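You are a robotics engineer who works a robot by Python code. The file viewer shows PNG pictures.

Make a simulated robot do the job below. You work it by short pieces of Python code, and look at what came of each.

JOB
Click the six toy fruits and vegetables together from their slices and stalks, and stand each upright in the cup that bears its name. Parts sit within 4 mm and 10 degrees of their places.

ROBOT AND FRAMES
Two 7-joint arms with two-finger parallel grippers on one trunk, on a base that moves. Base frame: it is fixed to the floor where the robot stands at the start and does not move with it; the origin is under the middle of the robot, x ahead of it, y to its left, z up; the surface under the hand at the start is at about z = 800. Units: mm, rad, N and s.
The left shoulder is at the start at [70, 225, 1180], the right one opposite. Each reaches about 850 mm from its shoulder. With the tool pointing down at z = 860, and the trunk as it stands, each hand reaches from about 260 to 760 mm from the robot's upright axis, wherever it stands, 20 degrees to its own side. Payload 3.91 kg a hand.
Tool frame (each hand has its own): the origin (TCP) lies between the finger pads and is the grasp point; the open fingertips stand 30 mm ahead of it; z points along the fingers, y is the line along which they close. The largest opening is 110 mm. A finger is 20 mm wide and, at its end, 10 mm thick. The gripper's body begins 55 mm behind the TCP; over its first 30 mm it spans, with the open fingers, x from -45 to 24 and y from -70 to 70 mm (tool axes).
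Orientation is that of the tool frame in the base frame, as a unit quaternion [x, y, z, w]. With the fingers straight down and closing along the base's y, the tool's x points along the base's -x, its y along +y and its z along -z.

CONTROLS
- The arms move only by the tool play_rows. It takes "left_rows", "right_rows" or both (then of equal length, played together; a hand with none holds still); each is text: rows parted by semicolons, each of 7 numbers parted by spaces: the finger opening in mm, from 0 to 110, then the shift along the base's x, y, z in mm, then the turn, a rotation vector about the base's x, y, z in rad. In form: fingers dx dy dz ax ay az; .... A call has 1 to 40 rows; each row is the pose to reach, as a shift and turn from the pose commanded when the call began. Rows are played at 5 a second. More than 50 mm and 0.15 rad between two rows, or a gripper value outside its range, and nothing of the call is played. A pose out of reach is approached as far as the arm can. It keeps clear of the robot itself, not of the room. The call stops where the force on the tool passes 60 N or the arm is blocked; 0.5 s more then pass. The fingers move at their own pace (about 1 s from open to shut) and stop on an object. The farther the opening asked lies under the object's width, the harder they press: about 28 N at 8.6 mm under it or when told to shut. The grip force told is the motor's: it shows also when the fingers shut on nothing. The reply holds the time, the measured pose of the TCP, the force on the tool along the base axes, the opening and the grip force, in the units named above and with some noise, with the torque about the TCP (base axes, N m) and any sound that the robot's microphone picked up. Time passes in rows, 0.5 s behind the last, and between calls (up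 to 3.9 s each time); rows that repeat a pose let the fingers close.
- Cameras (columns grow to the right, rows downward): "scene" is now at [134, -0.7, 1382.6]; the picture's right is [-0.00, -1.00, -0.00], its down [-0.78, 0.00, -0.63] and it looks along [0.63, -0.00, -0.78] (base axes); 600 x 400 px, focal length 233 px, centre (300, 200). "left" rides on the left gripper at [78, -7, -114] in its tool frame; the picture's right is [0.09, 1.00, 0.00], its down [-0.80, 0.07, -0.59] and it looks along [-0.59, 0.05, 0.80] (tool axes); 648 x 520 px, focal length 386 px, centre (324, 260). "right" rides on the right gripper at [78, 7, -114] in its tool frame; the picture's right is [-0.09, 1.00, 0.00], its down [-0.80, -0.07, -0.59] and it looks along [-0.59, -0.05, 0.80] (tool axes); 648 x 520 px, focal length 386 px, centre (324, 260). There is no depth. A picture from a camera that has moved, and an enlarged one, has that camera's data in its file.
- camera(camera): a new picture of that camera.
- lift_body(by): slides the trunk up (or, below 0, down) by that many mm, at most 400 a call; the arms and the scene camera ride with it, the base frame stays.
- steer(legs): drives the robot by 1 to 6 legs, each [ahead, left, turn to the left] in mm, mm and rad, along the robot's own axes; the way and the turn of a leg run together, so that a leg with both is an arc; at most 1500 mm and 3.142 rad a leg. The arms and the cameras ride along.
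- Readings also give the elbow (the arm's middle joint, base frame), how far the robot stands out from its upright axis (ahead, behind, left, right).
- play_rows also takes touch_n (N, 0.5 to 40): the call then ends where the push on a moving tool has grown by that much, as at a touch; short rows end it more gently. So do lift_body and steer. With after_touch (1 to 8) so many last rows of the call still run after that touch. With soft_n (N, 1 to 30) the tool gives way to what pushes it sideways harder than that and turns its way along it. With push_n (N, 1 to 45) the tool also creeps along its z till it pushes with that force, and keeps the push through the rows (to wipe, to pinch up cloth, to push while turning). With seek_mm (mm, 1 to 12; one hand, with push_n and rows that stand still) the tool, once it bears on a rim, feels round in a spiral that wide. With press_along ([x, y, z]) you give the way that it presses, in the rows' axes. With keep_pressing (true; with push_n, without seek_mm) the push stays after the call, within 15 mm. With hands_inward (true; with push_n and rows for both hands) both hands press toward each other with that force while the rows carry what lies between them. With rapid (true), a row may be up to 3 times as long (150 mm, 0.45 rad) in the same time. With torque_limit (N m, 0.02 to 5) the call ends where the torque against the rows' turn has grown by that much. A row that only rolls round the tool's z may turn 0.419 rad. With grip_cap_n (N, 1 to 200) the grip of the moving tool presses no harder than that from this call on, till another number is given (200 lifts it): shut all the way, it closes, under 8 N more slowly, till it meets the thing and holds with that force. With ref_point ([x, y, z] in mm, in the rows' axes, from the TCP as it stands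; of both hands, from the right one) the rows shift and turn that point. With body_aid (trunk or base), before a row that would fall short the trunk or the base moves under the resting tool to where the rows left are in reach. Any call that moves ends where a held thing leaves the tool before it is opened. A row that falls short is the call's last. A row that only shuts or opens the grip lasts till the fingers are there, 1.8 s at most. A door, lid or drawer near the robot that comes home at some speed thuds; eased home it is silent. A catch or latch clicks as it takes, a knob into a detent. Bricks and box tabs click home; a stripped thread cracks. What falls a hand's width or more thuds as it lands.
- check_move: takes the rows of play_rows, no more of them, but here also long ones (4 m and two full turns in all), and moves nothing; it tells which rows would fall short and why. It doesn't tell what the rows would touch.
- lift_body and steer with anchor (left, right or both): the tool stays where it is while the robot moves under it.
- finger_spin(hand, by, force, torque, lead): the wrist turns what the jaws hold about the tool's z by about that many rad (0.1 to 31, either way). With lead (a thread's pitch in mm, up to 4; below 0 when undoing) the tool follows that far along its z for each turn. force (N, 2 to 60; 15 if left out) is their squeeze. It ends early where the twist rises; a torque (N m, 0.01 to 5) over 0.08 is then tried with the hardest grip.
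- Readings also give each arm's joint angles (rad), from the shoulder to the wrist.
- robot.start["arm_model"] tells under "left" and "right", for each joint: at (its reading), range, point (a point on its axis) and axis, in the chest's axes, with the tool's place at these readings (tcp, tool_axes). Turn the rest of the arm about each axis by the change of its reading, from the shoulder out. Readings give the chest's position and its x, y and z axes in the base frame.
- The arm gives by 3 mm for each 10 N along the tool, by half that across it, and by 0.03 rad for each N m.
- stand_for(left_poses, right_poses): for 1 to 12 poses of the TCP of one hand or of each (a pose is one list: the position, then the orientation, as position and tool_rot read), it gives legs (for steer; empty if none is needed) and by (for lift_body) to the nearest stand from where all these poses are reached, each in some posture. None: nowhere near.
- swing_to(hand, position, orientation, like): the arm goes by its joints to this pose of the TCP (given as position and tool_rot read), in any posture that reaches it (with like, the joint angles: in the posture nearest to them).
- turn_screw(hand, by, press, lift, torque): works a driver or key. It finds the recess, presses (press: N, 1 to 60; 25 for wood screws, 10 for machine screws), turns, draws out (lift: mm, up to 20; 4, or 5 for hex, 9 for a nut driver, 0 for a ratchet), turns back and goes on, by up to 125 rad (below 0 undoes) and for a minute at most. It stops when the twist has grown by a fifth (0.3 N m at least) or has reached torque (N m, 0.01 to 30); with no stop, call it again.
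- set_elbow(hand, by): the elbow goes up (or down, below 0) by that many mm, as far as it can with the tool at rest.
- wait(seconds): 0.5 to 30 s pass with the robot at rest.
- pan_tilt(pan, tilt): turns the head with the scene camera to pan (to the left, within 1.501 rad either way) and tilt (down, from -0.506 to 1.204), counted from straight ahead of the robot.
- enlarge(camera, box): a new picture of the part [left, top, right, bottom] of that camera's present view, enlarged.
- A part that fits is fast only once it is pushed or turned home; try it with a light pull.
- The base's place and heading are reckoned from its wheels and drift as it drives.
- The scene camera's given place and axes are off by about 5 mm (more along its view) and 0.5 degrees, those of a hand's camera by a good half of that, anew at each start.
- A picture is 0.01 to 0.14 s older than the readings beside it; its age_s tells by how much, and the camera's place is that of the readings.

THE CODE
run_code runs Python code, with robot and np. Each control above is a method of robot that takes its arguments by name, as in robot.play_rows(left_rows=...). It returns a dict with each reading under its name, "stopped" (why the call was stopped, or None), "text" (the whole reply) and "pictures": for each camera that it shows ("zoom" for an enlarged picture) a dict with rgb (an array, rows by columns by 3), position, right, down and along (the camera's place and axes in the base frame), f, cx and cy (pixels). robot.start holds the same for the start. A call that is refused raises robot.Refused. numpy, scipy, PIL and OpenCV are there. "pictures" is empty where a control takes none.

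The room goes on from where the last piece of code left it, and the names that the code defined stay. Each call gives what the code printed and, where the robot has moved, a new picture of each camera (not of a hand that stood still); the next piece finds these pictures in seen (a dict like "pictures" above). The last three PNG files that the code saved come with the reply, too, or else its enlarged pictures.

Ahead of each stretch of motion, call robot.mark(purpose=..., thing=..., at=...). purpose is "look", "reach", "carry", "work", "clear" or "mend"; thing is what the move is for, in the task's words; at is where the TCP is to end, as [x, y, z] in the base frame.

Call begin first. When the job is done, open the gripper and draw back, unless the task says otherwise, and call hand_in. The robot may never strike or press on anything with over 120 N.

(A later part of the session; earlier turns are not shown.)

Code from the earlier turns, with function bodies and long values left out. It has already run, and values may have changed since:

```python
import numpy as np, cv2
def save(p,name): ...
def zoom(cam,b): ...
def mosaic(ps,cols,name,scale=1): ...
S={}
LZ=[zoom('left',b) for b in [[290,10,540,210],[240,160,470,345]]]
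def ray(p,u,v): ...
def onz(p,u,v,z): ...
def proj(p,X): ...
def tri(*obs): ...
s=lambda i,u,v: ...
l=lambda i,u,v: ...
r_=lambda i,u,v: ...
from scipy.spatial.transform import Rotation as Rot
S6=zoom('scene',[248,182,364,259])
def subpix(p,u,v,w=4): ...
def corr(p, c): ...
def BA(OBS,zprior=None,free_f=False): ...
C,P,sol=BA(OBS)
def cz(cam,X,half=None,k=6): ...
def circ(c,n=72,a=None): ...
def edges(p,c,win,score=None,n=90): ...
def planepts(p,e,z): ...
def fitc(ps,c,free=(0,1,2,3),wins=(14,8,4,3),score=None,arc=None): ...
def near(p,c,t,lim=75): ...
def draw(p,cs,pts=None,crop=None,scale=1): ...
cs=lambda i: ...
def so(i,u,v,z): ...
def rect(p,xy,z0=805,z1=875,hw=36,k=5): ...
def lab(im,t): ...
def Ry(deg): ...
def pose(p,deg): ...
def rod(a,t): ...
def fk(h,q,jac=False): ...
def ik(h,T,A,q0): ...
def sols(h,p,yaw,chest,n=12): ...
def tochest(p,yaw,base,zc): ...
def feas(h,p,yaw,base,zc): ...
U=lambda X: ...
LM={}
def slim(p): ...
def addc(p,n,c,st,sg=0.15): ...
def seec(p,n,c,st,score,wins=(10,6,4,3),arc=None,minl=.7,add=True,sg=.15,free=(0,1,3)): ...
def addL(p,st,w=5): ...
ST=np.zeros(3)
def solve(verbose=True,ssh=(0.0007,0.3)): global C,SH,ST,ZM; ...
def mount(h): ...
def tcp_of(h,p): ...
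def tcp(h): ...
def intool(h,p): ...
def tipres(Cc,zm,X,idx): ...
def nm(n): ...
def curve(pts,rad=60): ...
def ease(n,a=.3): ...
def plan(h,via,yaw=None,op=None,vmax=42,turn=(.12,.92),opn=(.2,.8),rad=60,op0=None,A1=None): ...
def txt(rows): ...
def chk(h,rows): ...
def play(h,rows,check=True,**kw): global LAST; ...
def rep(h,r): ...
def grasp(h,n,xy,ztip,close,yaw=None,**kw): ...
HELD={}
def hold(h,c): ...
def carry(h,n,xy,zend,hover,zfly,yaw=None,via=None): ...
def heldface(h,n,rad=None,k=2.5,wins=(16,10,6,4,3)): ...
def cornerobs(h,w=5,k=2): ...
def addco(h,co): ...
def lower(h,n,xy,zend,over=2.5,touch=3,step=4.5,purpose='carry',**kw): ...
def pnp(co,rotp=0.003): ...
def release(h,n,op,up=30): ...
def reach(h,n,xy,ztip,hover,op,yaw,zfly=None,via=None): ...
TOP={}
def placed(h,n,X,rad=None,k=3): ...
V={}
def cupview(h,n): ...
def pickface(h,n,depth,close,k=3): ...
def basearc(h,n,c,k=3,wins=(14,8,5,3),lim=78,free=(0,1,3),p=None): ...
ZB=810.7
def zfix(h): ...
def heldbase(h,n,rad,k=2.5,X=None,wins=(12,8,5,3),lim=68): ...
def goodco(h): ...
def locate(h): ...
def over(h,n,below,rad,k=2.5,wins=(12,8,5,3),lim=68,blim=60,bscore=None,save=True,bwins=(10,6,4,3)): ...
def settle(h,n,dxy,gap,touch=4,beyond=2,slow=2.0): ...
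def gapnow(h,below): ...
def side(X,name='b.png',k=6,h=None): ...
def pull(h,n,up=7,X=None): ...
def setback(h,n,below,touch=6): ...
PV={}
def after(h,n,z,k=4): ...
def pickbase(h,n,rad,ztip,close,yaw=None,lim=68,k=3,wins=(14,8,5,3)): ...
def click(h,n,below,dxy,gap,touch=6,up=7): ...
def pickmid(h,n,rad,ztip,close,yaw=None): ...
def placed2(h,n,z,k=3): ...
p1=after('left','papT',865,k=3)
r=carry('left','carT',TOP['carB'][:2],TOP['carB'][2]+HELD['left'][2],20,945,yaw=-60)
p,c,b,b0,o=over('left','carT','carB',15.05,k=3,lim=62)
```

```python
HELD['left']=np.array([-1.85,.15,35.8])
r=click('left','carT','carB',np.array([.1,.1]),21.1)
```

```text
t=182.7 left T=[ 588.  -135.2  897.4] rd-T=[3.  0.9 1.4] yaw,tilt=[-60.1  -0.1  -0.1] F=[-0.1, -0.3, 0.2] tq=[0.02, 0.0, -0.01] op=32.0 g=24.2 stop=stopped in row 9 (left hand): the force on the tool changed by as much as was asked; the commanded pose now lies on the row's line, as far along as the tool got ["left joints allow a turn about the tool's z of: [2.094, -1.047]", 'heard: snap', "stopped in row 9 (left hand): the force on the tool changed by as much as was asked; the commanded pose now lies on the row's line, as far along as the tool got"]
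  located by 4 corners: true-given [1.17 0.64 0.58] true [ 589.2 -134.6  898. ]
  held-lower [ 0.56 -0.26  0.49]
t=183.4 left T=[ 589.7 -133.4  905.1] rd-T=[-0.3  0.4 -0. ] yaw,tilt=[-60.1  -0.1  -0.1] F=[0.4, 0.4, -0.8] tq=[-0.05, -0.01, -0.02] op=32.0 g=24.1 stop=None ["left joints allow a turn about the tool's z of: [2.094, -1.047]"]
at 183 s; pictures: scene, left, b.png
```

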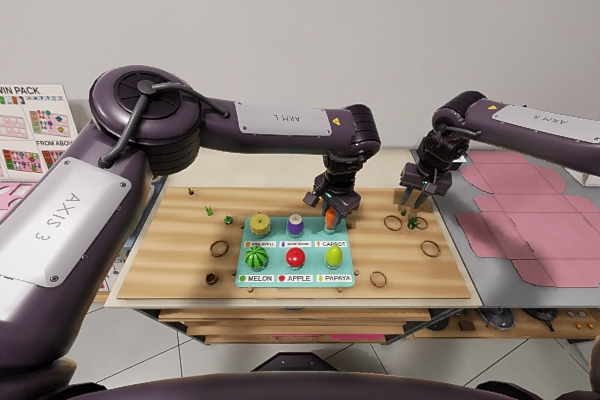

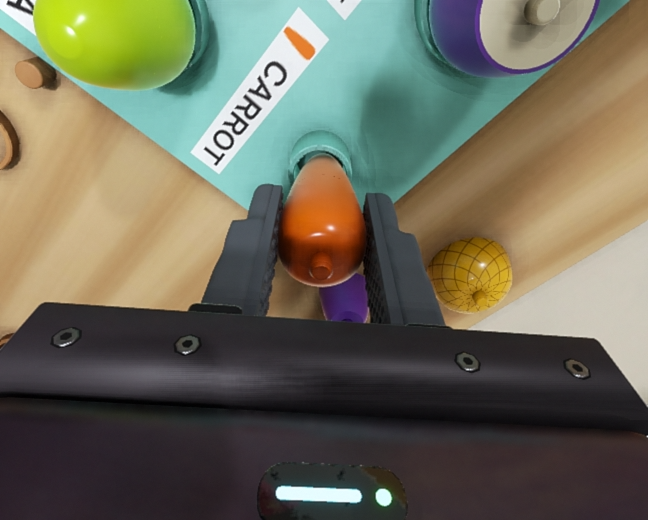

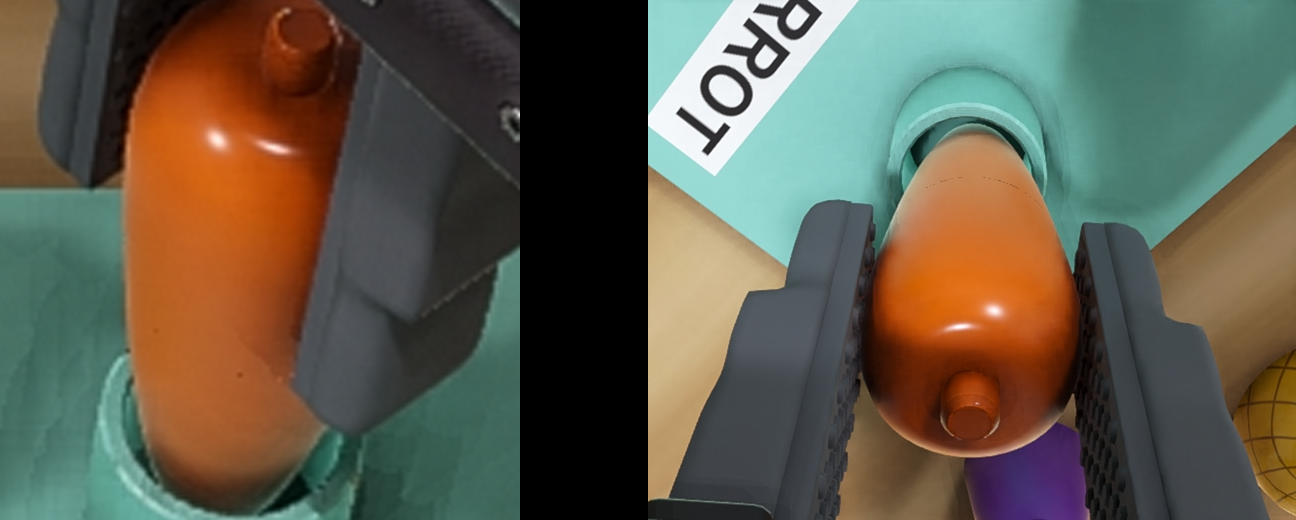

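```python
r=setback('left','carT','carB')
r=release('left','carT',50,up=58)
p1=after('left','carT',895,k=4)
def s0(X): return Rot.from_euler('z',-ST[2]).apply(np.array(X)-[ST[0],ST[1],0])
X,e=tri((corr(S[0],C['scene']),562/1.6,110/1.6),(corr(LZ[1],C['left']),503/1.3,(1253-676)/1.3));X=s0(X);print('apple leaf tip',(X-LM['appS'][:3]).round(1),e)
X,e=tri((corr(S[0],C['scene']),520/1.6,94/1.6),(V['appS1'],(774-518.4)/.8,276/.8));print('apple stem top',(s0(X)-LM['appS'][:3]).round(1),e)
mosaic([p1,V['carS1'],draw(V['carSs'],[],crop=(LM['carS'][:3]+[0,0,18],260),scale=4),V['pinS2'],draw(V['pinSs'],[],crop=(LM['pinS'][:3]+[0,0,15],260),scale=4),V['aubS1']],3,'a.png',.8)
```

```text
located by 4 corners: true-given [-0.16 -0.55 -0.4 ] true [ 589.6 -134.   904.7]
  shift [-0.97 -0.73] gap 7.2
t=185.0 left T=[ 588.7 -134.2  898.6] rd-T=[0.3 0.2 0.4] yaw,tilt=[-60.   -0.2  -0.1] F=[-0.7, 0.2, -0.3] tq=[0.05, 0.0, -0.01] op=32.0 g=24.1 stop=stopped in row 5 (left hand): the force on the tool changed by as much as was asked; the commanded pose now lies on the row's line, as far along as the tool got ["left joints allow a turn about the tool's z of: [2.094, -1.047]", "stopped in row 5 (left hand): the force on the tool changed by as much as was asked; the commanded pose now lies on the row's line, as far along as the tool got"]
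t=187.2 left T=[ 590.1 -135.1  956.8] rd-T=[0.4 1.6 0.5] yaw,tilt=[-60.1  -0.1  -0.1] F=[0.4, 0.5, -0.4] tq=[-0.01, -0.01, 0.0] op=49.6 g=0.2 stop=None ["left joints allow a turn about the tool's z of: [2.094, -1.047]"]
  located by 5 corners: true-given [-0.6   0.47 -0.27] true [ 589.5 -134.6  956.5]
apple leaf tip [ -8.9 -16.6  22.8] [0.3, 0.3]
apple stem top [-0.2  1.  22.7] [0.4, 0.4]
at 187 s; pictures: scene, left, a.png
```

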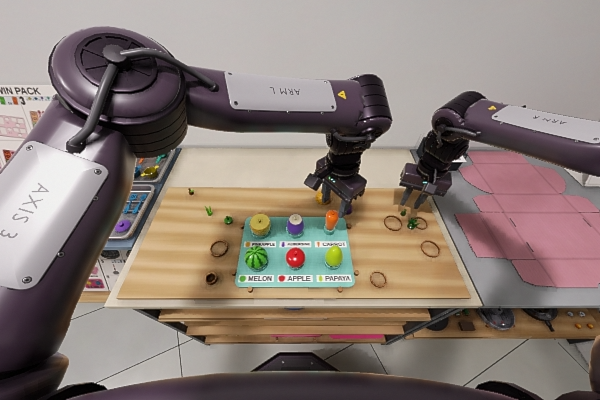

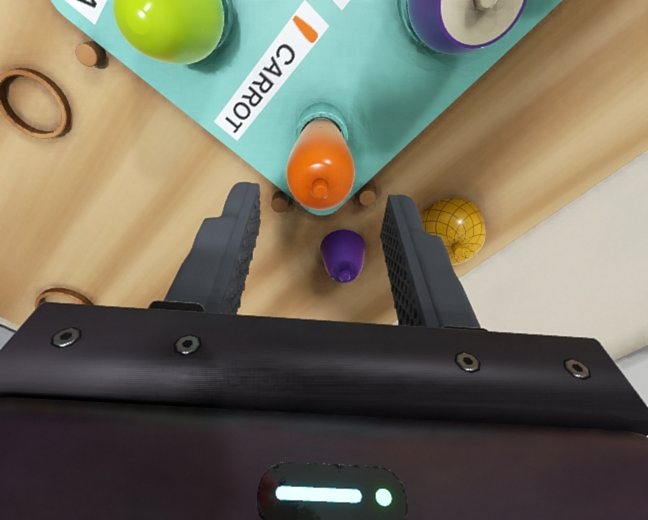

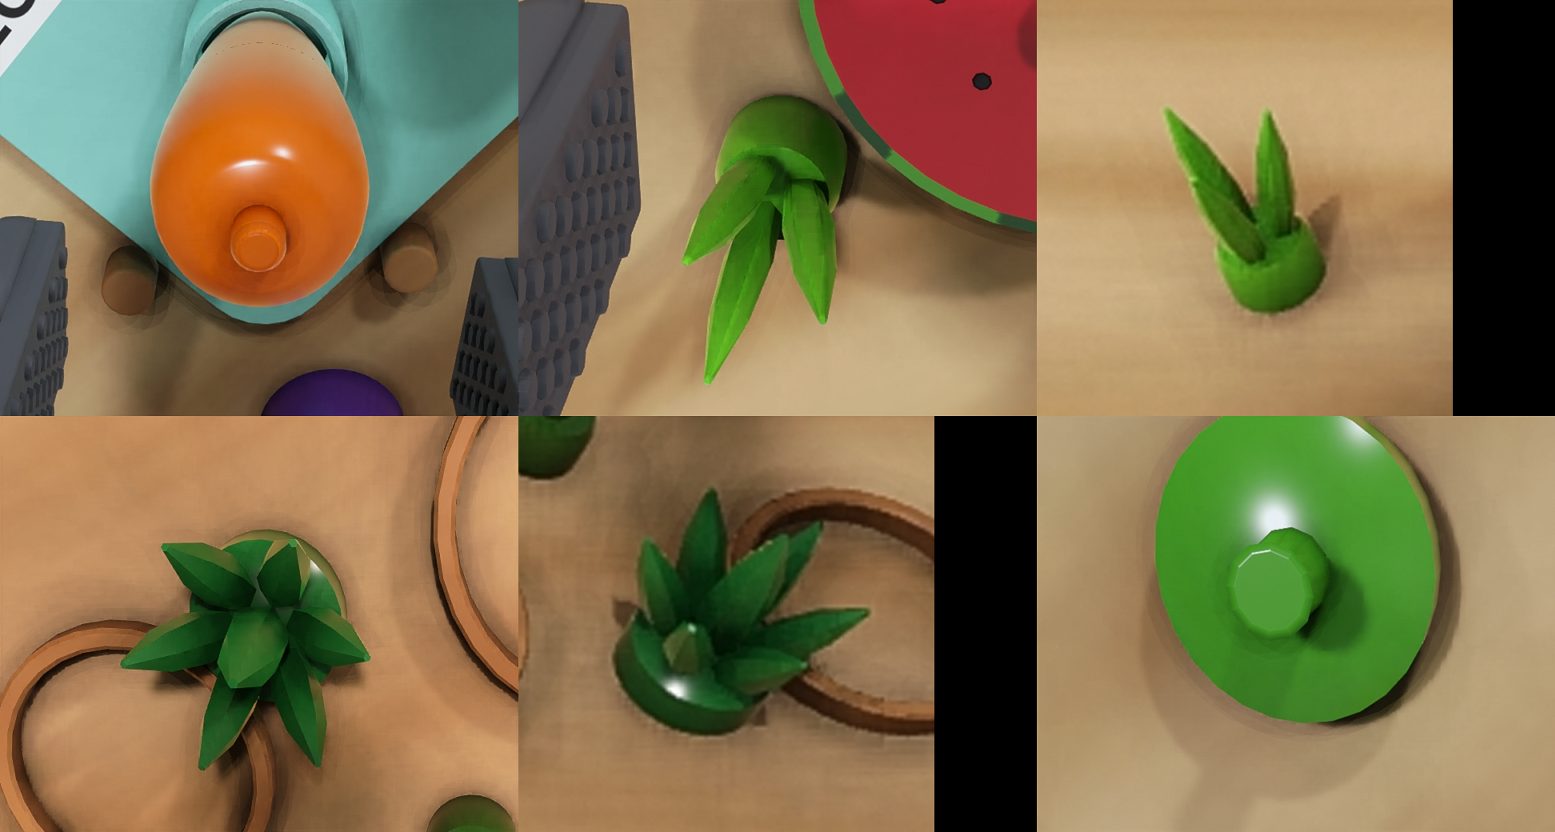

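```python
def cropuv(p,X,u,v,h=260,scale=4):
    cu,cv=proj(p,X)[0]*scale;return (p,(int(cu)-h+u)/scale,(int(cv)-h+v)/scale)
def best(ha,sb,ref):
    for a in ha:
        X,e=min((tri(a,b) for b in sb),key=lambda t:t[1][0]);d=X-ref;print('  tip',d.round(1),'r',np.hypot(*d[:2]).round(1),'ang',(np.degrees(np.arctan2(d[1],d[0]))%360).round(),e)
print('carrot');best([(V['carS1'],(u-518.4)/.8,v/.8) for u,v in [(686,264),(707,383),(824,323)]],[cropuv(V['carSs'],LM['carS'][:3]+[0,0,18],(u-1036.8)/.8,v/.8) for u,v in [(1167,108),(1267,110),(1193,180)]],LM['carS'][:3])
print('pine');ha=[(V['pinS2'],u/.8,(v-416)/.8) for u,v in [(163,544),(293,541),(371,658),(321,766),(202,769),(121,664),(232,686)]]
sb=[cropuv(V['pinSs'],LM['pinS'][:3]+[0,0,15],(u-518.4)/.8,(v-416)/.8) for u,v in [(806,667),(692,624),(645,538),(712,488),(822,522),(869,611),(787,538)]]
for a,b in zip(ha,sb): best([a],[b],LM['pinS'][:3])
T,A=tcp('left');w=(Ry(-117)*A.inv()).as_rotvec()
print(chk('left',[[30,*(np.r_[LM['appS'][:2],890]-T),*w],[30,*(np.r_[LM['appS'][:2],843]-T),*w],[30,*(np.r_[LM['appS'][:2],930]-T),*w]]))
r=reach('left','appS',LM['appS'][:2],813,48,29,-117)
print(r['left_joint angles'])
p,c=basearc('left','appS',LM['appS'],k=6,lim=85,wins=(25,14,8,4,3))
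mosaic([draw(p,[c])],1,'a.png')
```

```text
carrot
  tip [-8.3  1.1 37.4] r 8.4 ang 172.0 [0.5, 0.5]
  tip [ 3.8 -8.6 37.5] r 9.4 ang 294.0 [0.4, 0.4]
  tip [ 6.4  6.7 37.3] r 9.3 ang 47.0 [0.4, 0.4]
pine
  tip [-15.1  -0.7  26.2] r 15.2 ang 183.0 [0.1, 0.1]
  tip [-6.5 13.5 27.5] r 15.0 ang 116.0 [0.3, 0.3]
  tip [10.2 12.9 26. ] r 16.4 ang 52.0 [0.0, 0.0]
  tip [18.1 -1.7 25.3] r 18.1 ang 354.0 [0.1, 0.1]
  tip [  9.4 -15.5  25.7] r 18.1 ang 301.0 [0.2, 0.2]
  tip [ -7.1 -14.9  26.2] r 16.6 ang 244.0 [0.4, 0.4]
  tip [ 1.7 -1.8 35.3] r 2.5 ang 312.0 [0.0, 0.0]
every row is in reach
t=192.0 left T=[789.9 279.1 890.6] rd-T=[0.3 1.5 0.9] yaw,tilt=[-116.8   -0.    -0.4] F=[-0.8, -0.6, -0.1] tq=[0.01, 0.0, 0.0] op=28.8 g=0.0 stop=None ["left joints allow a turn about the tool's z of: [3.142, -3.142]"]
  target [793.  280.3 891. ] 18
[1.785, 0.476, -2.316, 0.867, -1.166, 0.555, 0.106]
  base appS [792.93 278.59 810.7    7.46] [41] 1.0
at 192 s; pictures: scene, left, a.png
```

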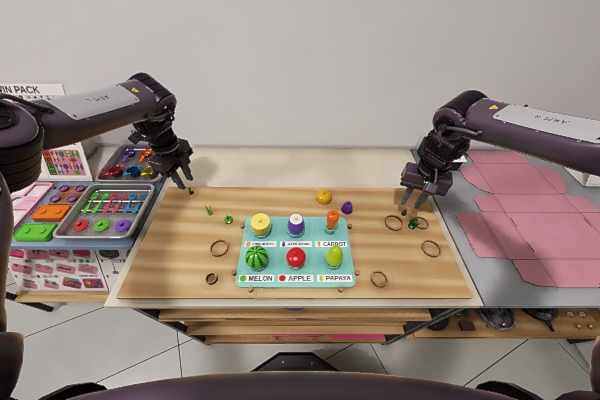

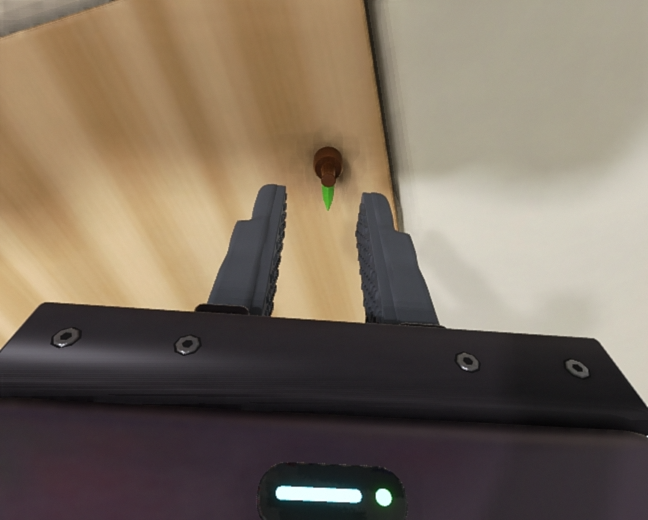

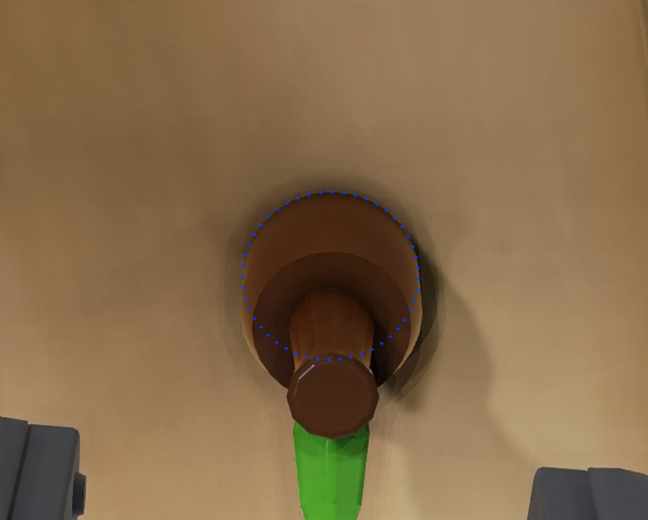

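```python
def scenefix():
    p=cz('scene',np.array([545,-25,818.]),k=4.5);co=[]
    for n in [n for n in LM if n[0]=='L']:
        u,v=proj(p,LM[n][:3])[0];g=p['rgb'][:,:,0].astype(np.float32);c=np.array([[[u-.5,v-.5]]],np.float32)
        for ww in (6,4): cv2.cornerSubPix(g,c,(ww,ww),(-1,-1),(3,40,0.001))
        q=c[0,0]+.5;co.append((n,p,q,onz(p,*q,LM[n][2])-LM[n][:3]))
    m=np.median([q[3] for q in co],axis=0);co=[q for q in co if np.linalg.norm(q[3]-m)<.9]
    x=pnp(co,.002)[0];Rr=Rot.from_rotvec(x[3:]);print('  scene located by',len(co),m.round(2))
    def fix(p):
        q=dict(p);q['position']=p['position']+x[:3]
        for k in ['right','down','along']: q[k]=Rr.apply(p[k])
        return q
    return fix
sf=scenefix()
PG0=dict(melT=np.r_[LM['cupmel'][:2],877],appT=np.r_[LM['cupapp'][:2],866],carT=np.r_[LM['cupcar'][:2],906],pinM=np.r_[TOP['pinM'][:2],869.5])
SP={n:sf(cz('scene',X)) for n,X in PG0.items()}
mosaic([draw(SP[n],[],crop=(PG0[n],160),scale=6) for n in PG0]+[draw(PV[n],[],crop=(PG0[n],160),scale=2) for n in list(PG0)[:3]],4,'a.png')
```

```text
scene located by 24 [-0.24  0.92  0.  ]
at 192 s; pictures: a.png
```

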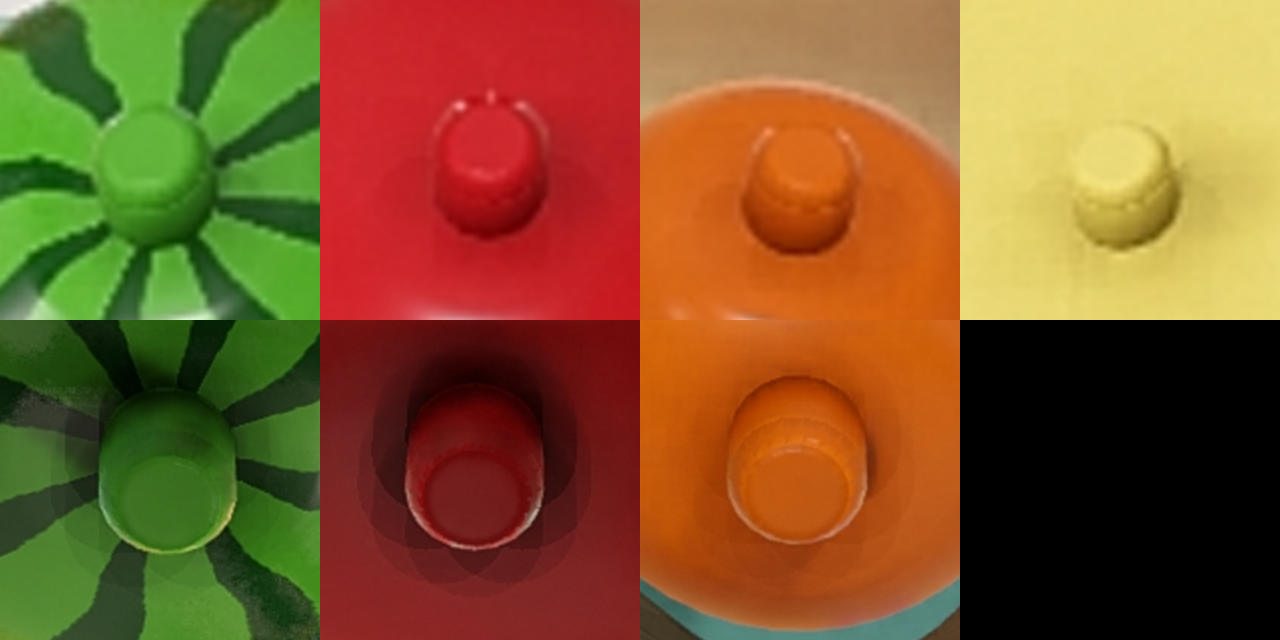

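```python
PEG={}
for k,(n,a,b) in enumerate([('melT',(151,150),(168,498)),('appT',(489,139),(474,494)),('carT',(803,158),(797,493))]):
    X,e=tri(cropuv(SP[n],PG0[n],a[0]-320*k,a[1],160,6),cropuv(PV[n],PG0[n],b[0]-320*k,b[1]-320,160,2));PEG[n]=X;print(n,X,e,(X[:2]-LM['cup'+n[:3]][:2]).round(1))
o_,d_=ray(*cropuv(SP['pinM'],PG0['pinM'],1115-960,158,160,6));t=((TOP['pinM'][:2]-o_[:2])@d_[:2])/(d_[:2]@d_[:2]);print('peg height',(o_+t*d_)[2]-TOP['pinM'][2])
T,A=tcp('right');p,c=basearc('right','melS',LM['melS'],k=6,lim=85,wins=(25,14,8,4,3),free=(0,1))
r=grasp('right','melS',c[:2],812.6,6)
T,A=tcp('right');p=cz('right',np.r_[T[:2],ZB+8],k=5)
p,c=basearc('right','melS',np.r_[T[:2],ZB,7.45],p=p,free=(0,1),lim=62,wins=(25,14,8,4,3));print(hold('right',c),np.array(r['right_position'])[2]-ZB)
mosaic([draw(p,[c])],1,'a.png')
```

```text
melT [521.5  71.1 879.1] [0.0, 0.0] [-0.3  0.4]
appT [508.1 -26.9 869.2] [0.1, 0.1] [-0.2 -0.7]
carT [ 589.8 -136.6  906.4] [0.2, 0.2] [ 0.  -0.3]
peg height 7.000303818494217
  base melS [ 619.98 -377.02  810.7     7.4 ] [41] 1.0
t=193.9 right T=[ 619.7 -376.9  842.6] rd-T=[0.4 2.1 0.1] yaw,tilt=[-28.2  -0.1   0.2] F=[0.0, 0.1, 0.2] tq=[0.04, 0.02, 0.0] op=14.0 g=24.1 stop=None ["right joints allow a turn about the tool's z of: [0.524, -5.585]"]
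  target [ 620.  -377.   842.6]
  base melS [ 619.61 -376.85  810.7     7.45] [30] 1.0
[ 0.07811667 -0.11843328 31.90234348] 32.0
at 194 s; pictures: scene, right, a.png
```

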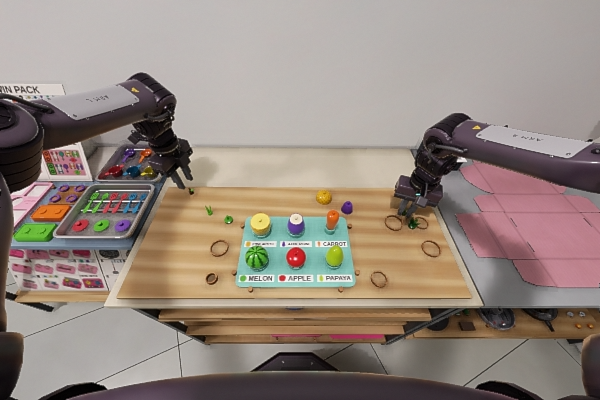

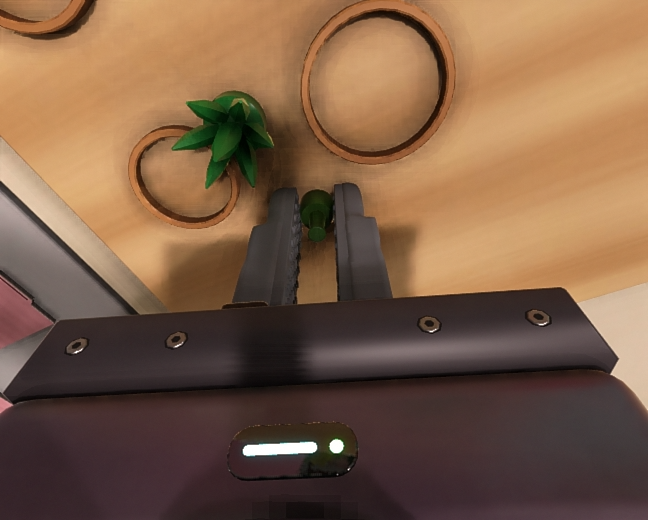

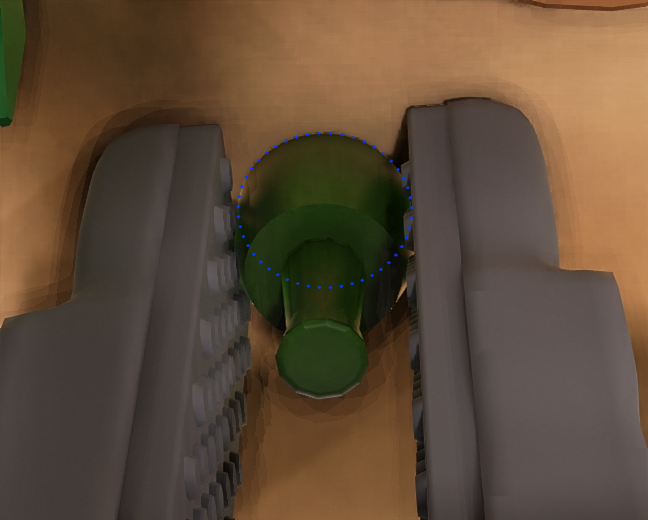

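```python
for n in PEG: TOP[n]=np.r_[PEG[n][:2],PEG[n][2]-7,4.0]
def overS(h,n,below,rad,k=5,lim=62,wins=(10,6,4,3),fit=True):
    fix,T,A=locate(h);X=T+A.apply(HELD[h]);p=fix(cz(h,X-[0,0,6],k=k))
    c=np.r_[X,rad]
    if fit: p,c=basearc(h,n,c,wins=wins,lim=lim,free=(0,1),p=p)
    o=A.inv().apply(c[:3]-T);b0=TOP[below]
    b,i=fitc([p],b0,free=(0,1),wins=(12,8,5,3),arc=lambda p,c,t:near(p,c,t,80))
    print('  peg',b.round(1),i['n'],i['inl'],'in hand',o.round(2),'was',HELD[h].round(2),'| peg vs predicted',(b-b0)[:2].round(2),'| held-peg',(c-b)[:3].round(2),'held-predicted',(c-b0)[:2].round(2))
    mosaic([draw(p,[c,b]),p],2,'a.png');return p,c,b,b0,o
r=carry('right','melS',TOP['melT'][:2],TOP['melT'][2]+HELD['right'][2],26,960,yaw=48)
p,c,b,b0,o=overS('right','melS','melT',7.45)
```

```text
t=198.8 right T=[520.9  71.4 931.5] rd-T=[ 0.3  1.3 -1.3] yaw,tilt=[48.2 -0.2 -0. ] F=[-0.1, -0.4, 1.4] tq=[-0.03, -0.02, -0.02] op=14.0 g=23.5 stop=None ["right joints allow a turn about the tool's z of: [0.698, -2.618]"]
  target [521.5  71.2 930. ] 20
  located by 6 corners: true-given [-0.11 -1.05 -0.71] true [520.8  70.4 930.8]
  base melS [520.99  70.24 898.92   7.45] [29] 1.0
  peg [521.8  71.3 872.1   4. ] [39] 1.0 in hand [ 0.05 -0.12 31.9 ] was [ 0.08 -0.12 31.9 ] | peg vs predicted [0.34 0.24] | held-peg [-0.85 -1.1  26.82] held-predicted [-0.51 -0.86]
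at 199 s; pictures: scene, right, a.png
```

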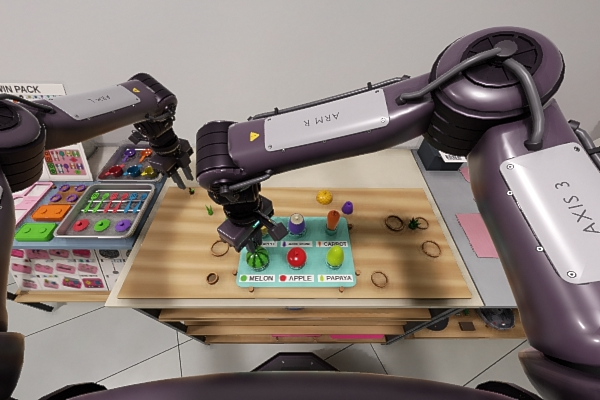

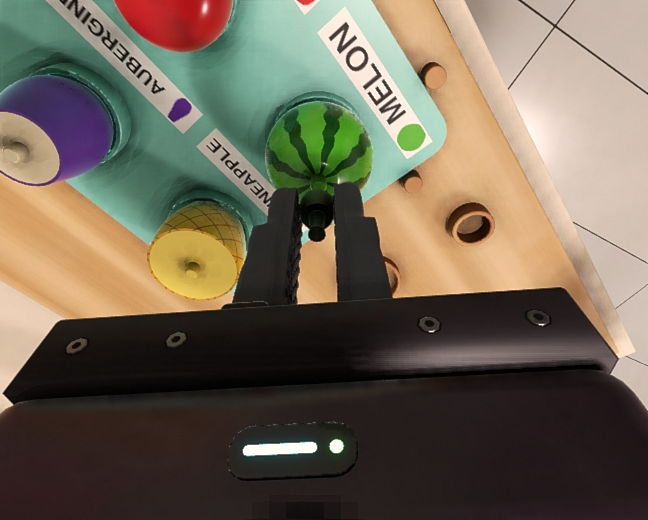

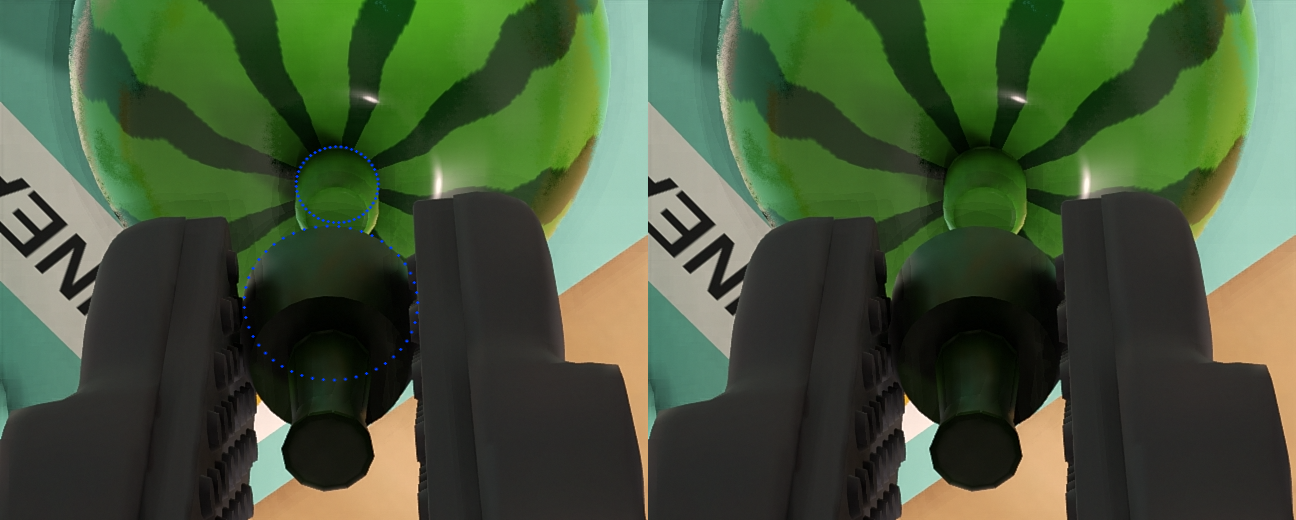

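```python
HELD['right']=o
r=click('right','melS','melT',((b+b0)/2-c)[:2],(c-b)[2],up=6)
```

```text
t=201.5 right T=[522.7  72.8 904.2] rd-T=[-0.1 -0.1 -0.1] yaw,tilt=[48.2 -0.1 -0.1] F=[-0.5, 0.4, 0.6] tq=[-0.04, -0.01, -0.01] op=14.0 g=23.3 stop=stopped in row 11 (right hand): the force on the tool changed by as much as was asked; the commanded pose now lies on the row's line, as far along as the tool got ["right joints allow a turn about the tool's z of: [0.698, -2.443]", 'heard: snap', "stopped in row 11 (right hand): the force on the tool changed by as much as was asked; the commanded pose now lies on the row's line, as far along as the tool got"]
  located by 8 corners: true-given [-0.23 -1.22 -0.18] true [522.5  71.6 904. ]
  held-lower [ 1.11  0.31 -0.02]
t=202.4 right T=[522.4  72.4 909.3] rd-T=[-0.7 -0.4 -0.1] yaw,tilt=[48.1 -0.2 -0. ] F=[0.2, 0.7, 1.0] tq=[0.04, -0.01, -0.02] op=14.0 g=23.7 stop=None ["right joints allow a turn about the tool's z of: [0.698, -2.443]"]
at 202 s; pictures: scene, right, b.png
```

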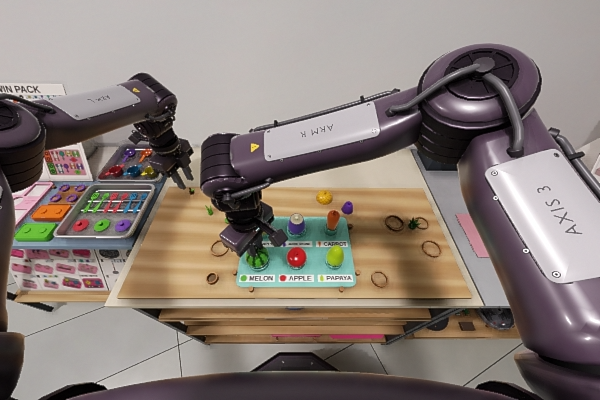

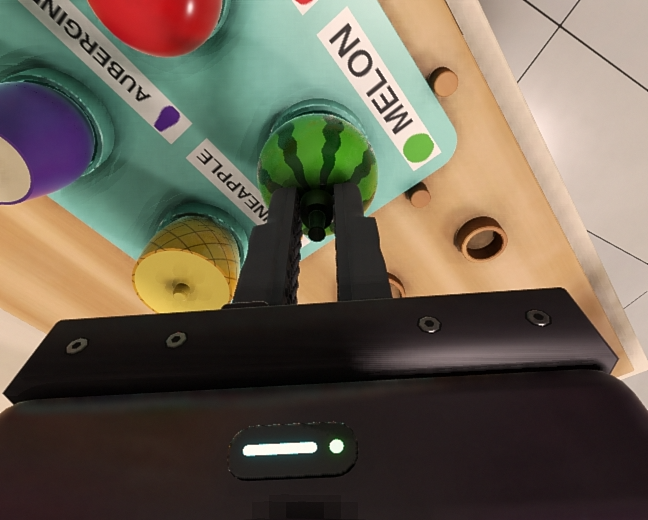

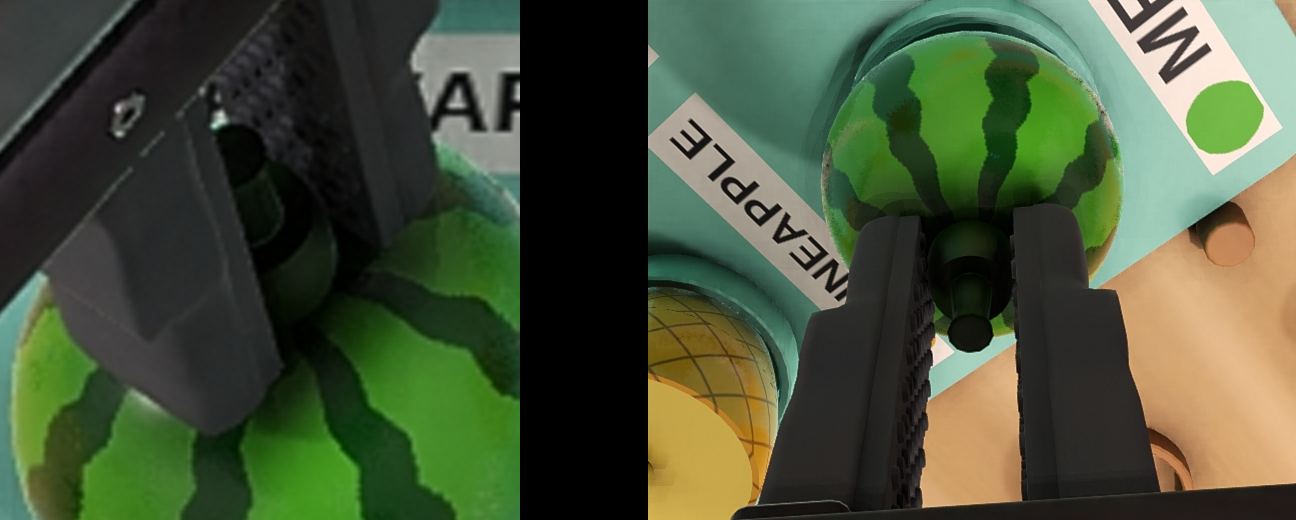

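```python
r=setback('right','melS','melT',touch=4)
r=release('right','melS',32,up=36)
p1=after('right','melS',870,k=3)
r=reach('right','pinT',LM['pinT'][:2],812.5,46,70,42,zfly=945)
p,c=basearc('right','pinT',LM['pinT'])
mosaic([p1,draw(p,[c])],2,'a.png',.8)
```

```text
located by 6 corners: true-given [-0.45 -0.99  0.15] true [522.   71.4 909.5]
  shift [-0.32 -0.54] gap 5.5
t=203.6 right T=[522.3  73.  904.3] rd-T=[ 1.6  0.2 -0.5] yaw,tilt=[48.1 -0.1 -0. ] F=[-0.4, -0.5, 0.2] tq=[-0.01, 0.0, 0.01] op=14.0 g=23.3 stop=stopped in row 4 (right hand): the force on the tool changed by as much as was asked; the commanded pose now lies on the row's line, as far along as the tool got ["right joints allow a turn about the tool's z of: [0.698, -2.443]", "stopped in row 4 (right hand): the force on the tool changed by as much as was asked; the commanded pose now lies on the row's line, as far along as the tool got"]
t=205.3 right T=[521.4  70.4 941.4] rd-T=[-0.1  2.6 -0.5] yaw,tilt=[48.1 -0.1 -0.1] F=[-0.3, -0.7, 0.6] tq=[0.01, 0.0, 0.0] op=32.0 g=0.0 stop=None ["right joints allow a turn about the tool's z of: [0.698, -2.793]"]
  located by 8 corners: true-given [-0.24 -0.34 -0.83] true [521.2  70.1 940.6]
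t=208.2 right T=[ 715.9 -142.4  886.9] rd-T=[ 0.8 -0.9  1.3] yaw,tilt=[42.1 -0.1  0. ] F=[-0.9, -0.2, -0.4] tq=[0.0, 0.01, 0.03] op=69.7 g=0.1 stop=None ["right joints allow a turn about the tool's z of: [1.571, -4.887]"]
  target [ 714.7 -145.1  888.5] 12
  base pinT [ 715.26 -144.97  810.7    26.7 ] [37] 0.95
at 208 s; pictures: scene, right, a.png
```

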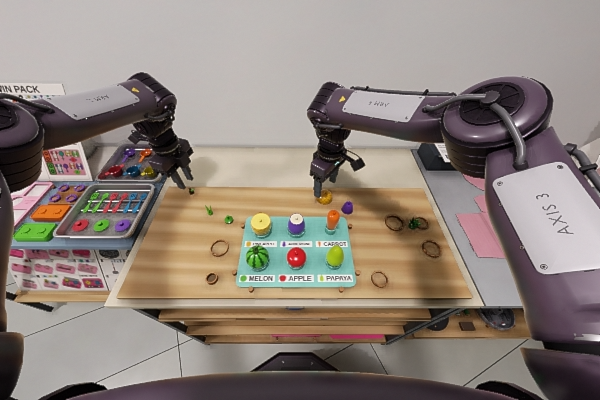

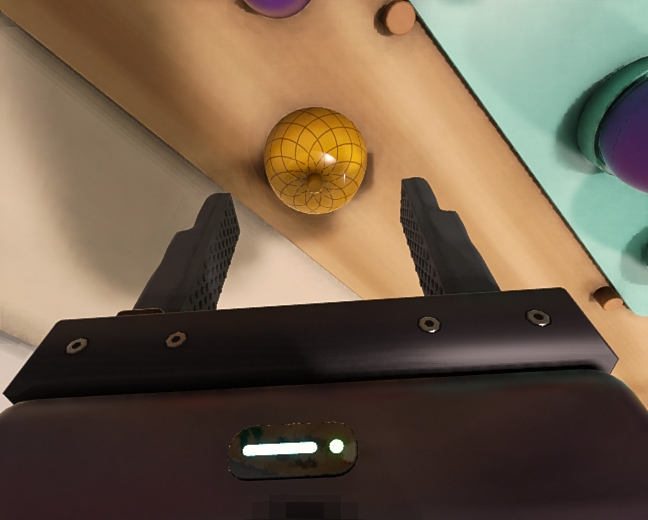

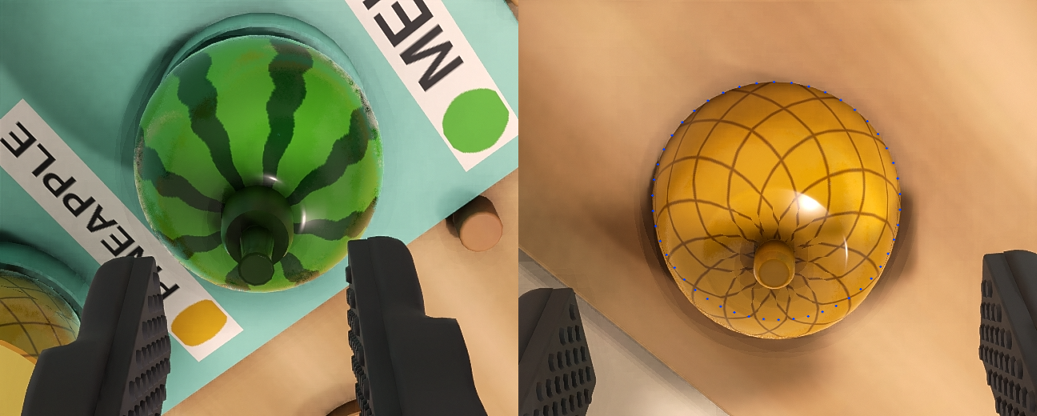

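```python
r=pickbase('right','pinT',26.95,811.8,44,wins=(18,10,5,3))
assert 49<r['right_opening']<55
r=carry('right','pinT',TOP['pinM'][:2],TOP['pinM'][2]+HELD['right'][2],20,940,yaw=45)
p,c,b,b0,o=over('right','pinT','pinM',26.95)
```

```text
located by 0 corners: true-given [0. 0. 0.] true [ 715.9 -142.4  886.9]
  base pinT [ 715.52 -144.82  810.7    26.95] [37] 0.95
t=210.6 right T=[ 715.6 -145.8  841.8] rd-T=[-0.8 -0.3  1.9] yaw,tilt=[42.1 -0.  -0.1] F=[0.1, 0.2, 0.3] tq=[0.01, 0.01, 0.0] op=52.4 g=24.4 stop=None ["right joints allow a turn about the tool's z of: [1.745, -4.887]"]
  target [ 715.5 -144.8  841.8]
  located by 0 corners: true-given [0. 0. 0.] true [ 715.6 -145.8  841.8]
  base pinT [ 716.16 -145.51  810.7    26.95] [32] 0.94
  base pinT [ 716.36 -145.35  809.93   26.95] [32] 0.94
  held [-0.65 -0.1  31.07] z free [-0.9  -0.12 31.84]
t=213.2 right T=[613.4  55.9 915.4] rd-T=[ 1.2  0.  -0.2] yaw,tilt=[44.9  0.1 -0.1] F=[-0.9, 0.0, 0.9] tq=[-0.02, 0.01, 0.01] op=52.4 g=24.6 stop=None ["right joints allow a turn about the tool's z of: [1.047, -2.269]"]
  target [616.1  56.6 914. ] 11
  located by 6 corners: true-given [ 0.73 -1.16 -0.44] true [614.1  54.7 914.9]
  base pinT [614.6   55.1  883.87  26.95] [32] 0.97
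  pinM right 1 [616.7  57.3 862.9  25.6] [29] 1.0
  in hand [-0.69 -0.08 31.07] was [-0.65 -0.1  31.07] | lower vs predicted [0.06 0.4 ] | held-lower [-2.09 -2.25 20.97]
at 213 s; pictures: scene, right, c.png, a.png
```

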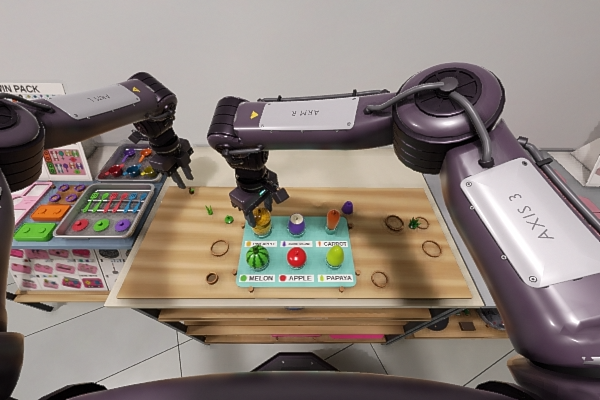

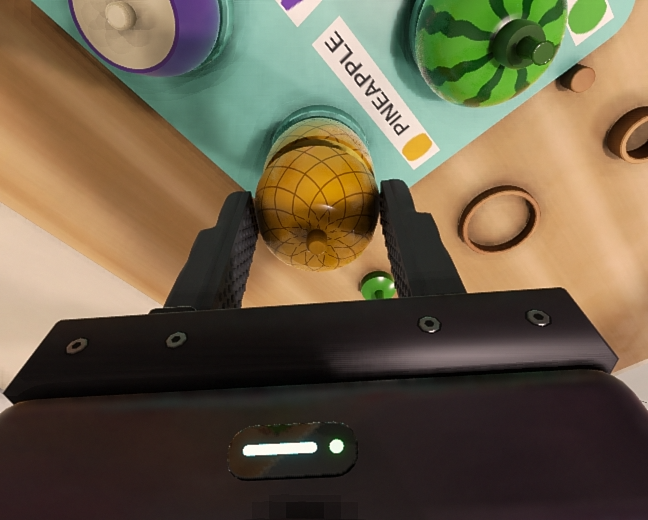

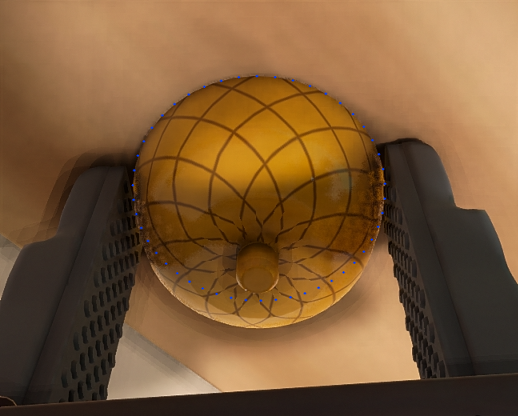

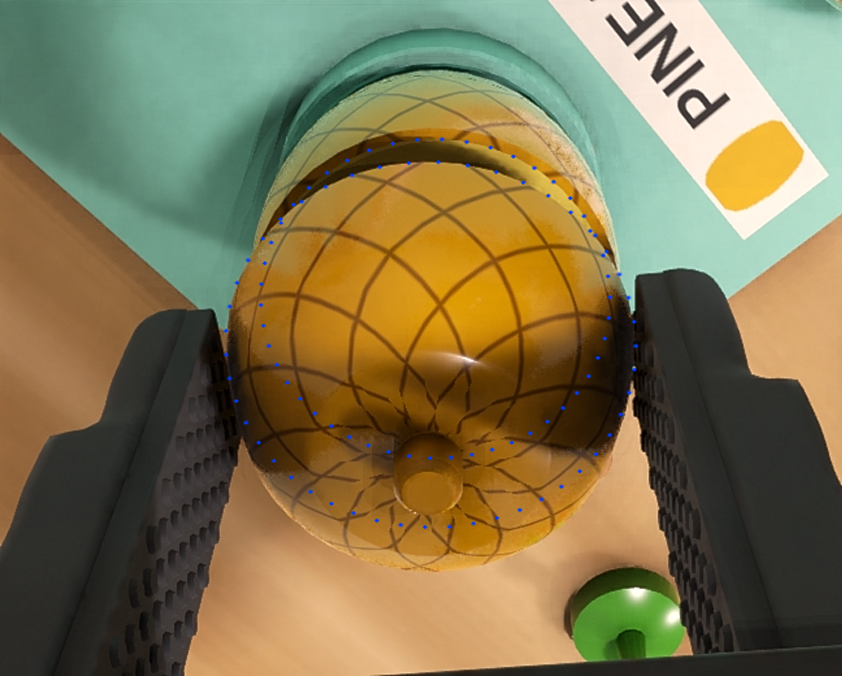

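```python
HELD['right']=np.array([-1,-.1,32.])
r=click('right','pinT','pinM',np.array([1.8,1.8]),20.1)
```

```text
t=215.4 right T=[616.7  57.9 896. ] rd-T=[ 0.9  0.4 -0.4] yaw,tilt=[44.9  0.2 -0.2] F=[-0.8, 0.0, 0.6] tq=[-0.05, 0.03, 0.02] op=52.4 g=24.6 stop=stopped in row 9 (right hand): the force on the tool changed by as much as was asked; the commanded pose now lies on the row's line, as far along as the tool got ["right joints allow a turn about the tool's z of: [1.047, -2.094]", 'heard: snap', "stopped in row 9 (right hand): the force on the tool changed by as much as was asked; the commanded pose now lies on the row's line, as far along as the tool got"]
  located by 5 corners: true-given [ 0.32 -0.48 -0.53] true [617.   57.4 895.5]
  held-lower [1.1  0.98 0.59]
t=216.3 right T=[617.7  58.8 902.4] rd-T=[-1.2  1.2  0.2] yaw,tilt=[44.9  0.1 -0.1] F=[0.7, 1.1, -0.3] tq=[0.02, 0.0, 0.0] op=52.4 g=25.2 stop=None ["right joints allow a turn about the tool's z of: [1.047, -2.094]"]
at 216 s; pictures: scene, right, b.png
```

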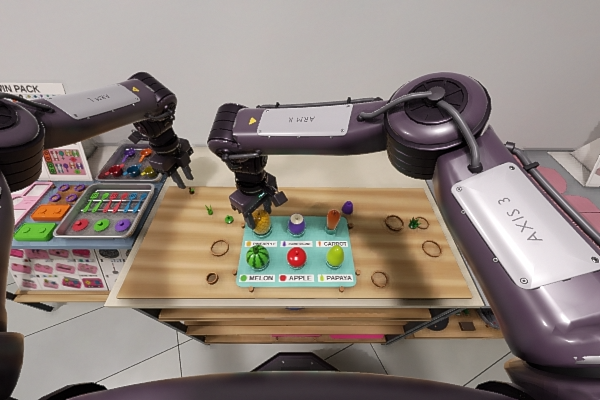

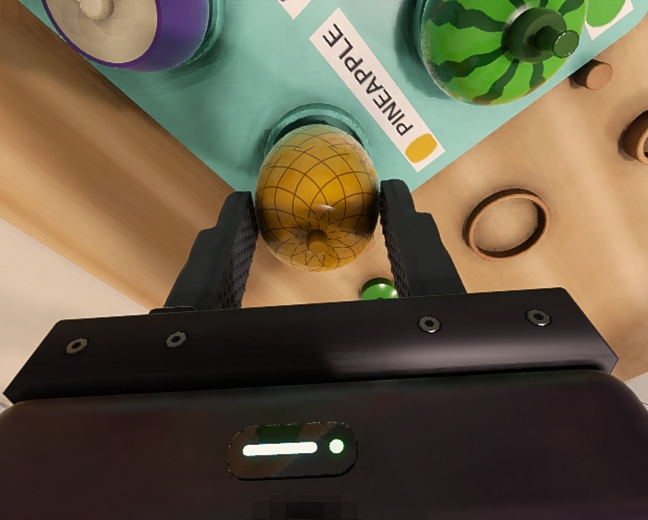

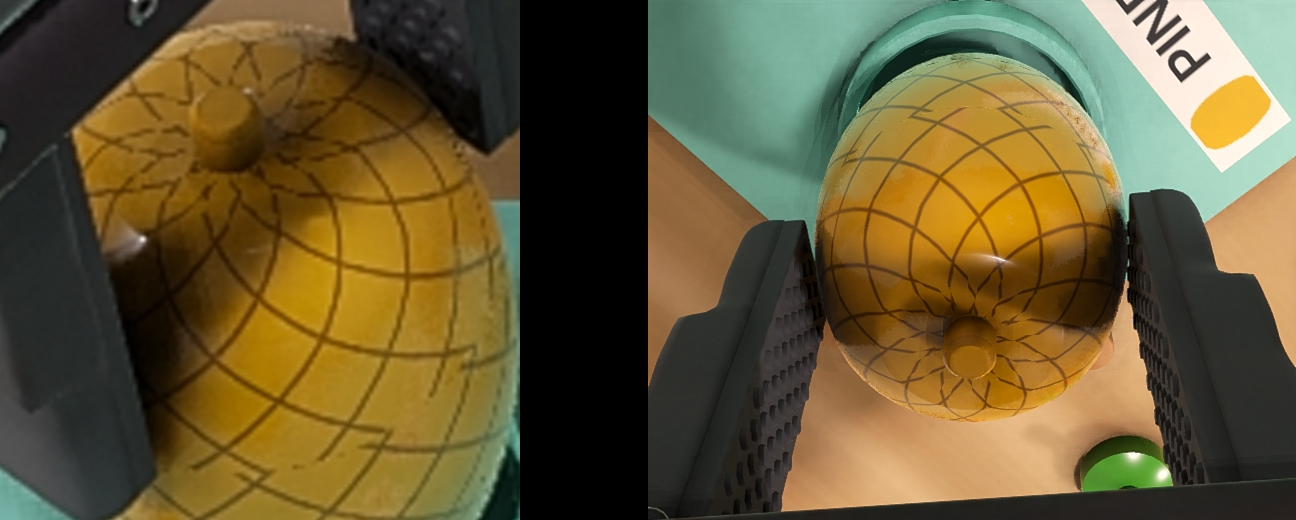

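```python
S6c=corr(S6,C['scene'])
for u,v in [(1194,88),(1378,231)]: print('dowel',s0(onz(S6c,u/2.4,v/2.4,826)).round(1))
r=setback('right','pinT','pinM')
r=release('right','pinT',70,up=48)
p1=after('right','pinT',885,k=4)
r=reach('right','aubT',LM['aubT'][:2],812.5,50,52,8,zfly=958)
p,c=basearc('right','aubT',LM['aubT'],k=4,wins=(22,12,6,3))
mosaic([p1,draw(p,[c])],2,'a.png',.8)
```

```text
dowel [ 639.6 -154.   826. ]
dowel [ 592.  -194.5  826. ]
  located by 5 corners: true-given [-0.96 -0.7  -0.26] true [616.8  58.1 902.2]
  shift [-0.82 -1.15] gap 7.3
t=217.9 right T=[617.1  58.4 895. ] rd-T=[1.4 1.2 1.2] yaw,tilt=[44.9  0.1 -0.2] F=[0.6, -1.0, 0.6] tq=[-0.05, 0.06, 0.0] op=52.4 g=24.4 stop=stopped in row 5 (right hand): the force on the tool changed by as much as was asked; the commanded pose now lies on the row's line, as far along as the tool got ["right joints allow a turn about the tool's z of: [1.047, -2.094]", "stopped in row 5 (right hand): the force on the tool changed by as much as was asked; the commanded pose now lies on the row's line, as far along as the tool got"]
t=219.8 right T=[618.1  58.2 942.5] rd-T=[ 0.2 -0.  -0.1] yaw,tilt=[44.9  0.2 -0.3] F=[-0.4, 1.1, -1.1] tq=[0.0, -0.03, 0.03] op=70.5 g=0.1 stop=None ["right joints allow a turn about the tool's z of: [1.047, -2.094]"]
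  located by 5 corners: true-given [-0.59 -0.71  0.63] true [617.5  57.5 943.1]
t=223.1 right T=[ 659.5 -207.1  893.6] rd-T=[-0.1  0.5 -0. ] yaw,tilt=[ 8.  -0.   0.2] F=[0.9, 0.2, -0.7] tq=[0.03, 0.0, 0.02] op=52.4 g=0.0 stop=None ["right joints allow a turn about the tool's z of: [0.873, -5.411]"]
  target [ 659.4 -206.7  892.5] 11
  base aubT [ 660.45 -207.    810.7    18.36] [39] 1.0
at 223 s; pictures: scene, right, a.png
```

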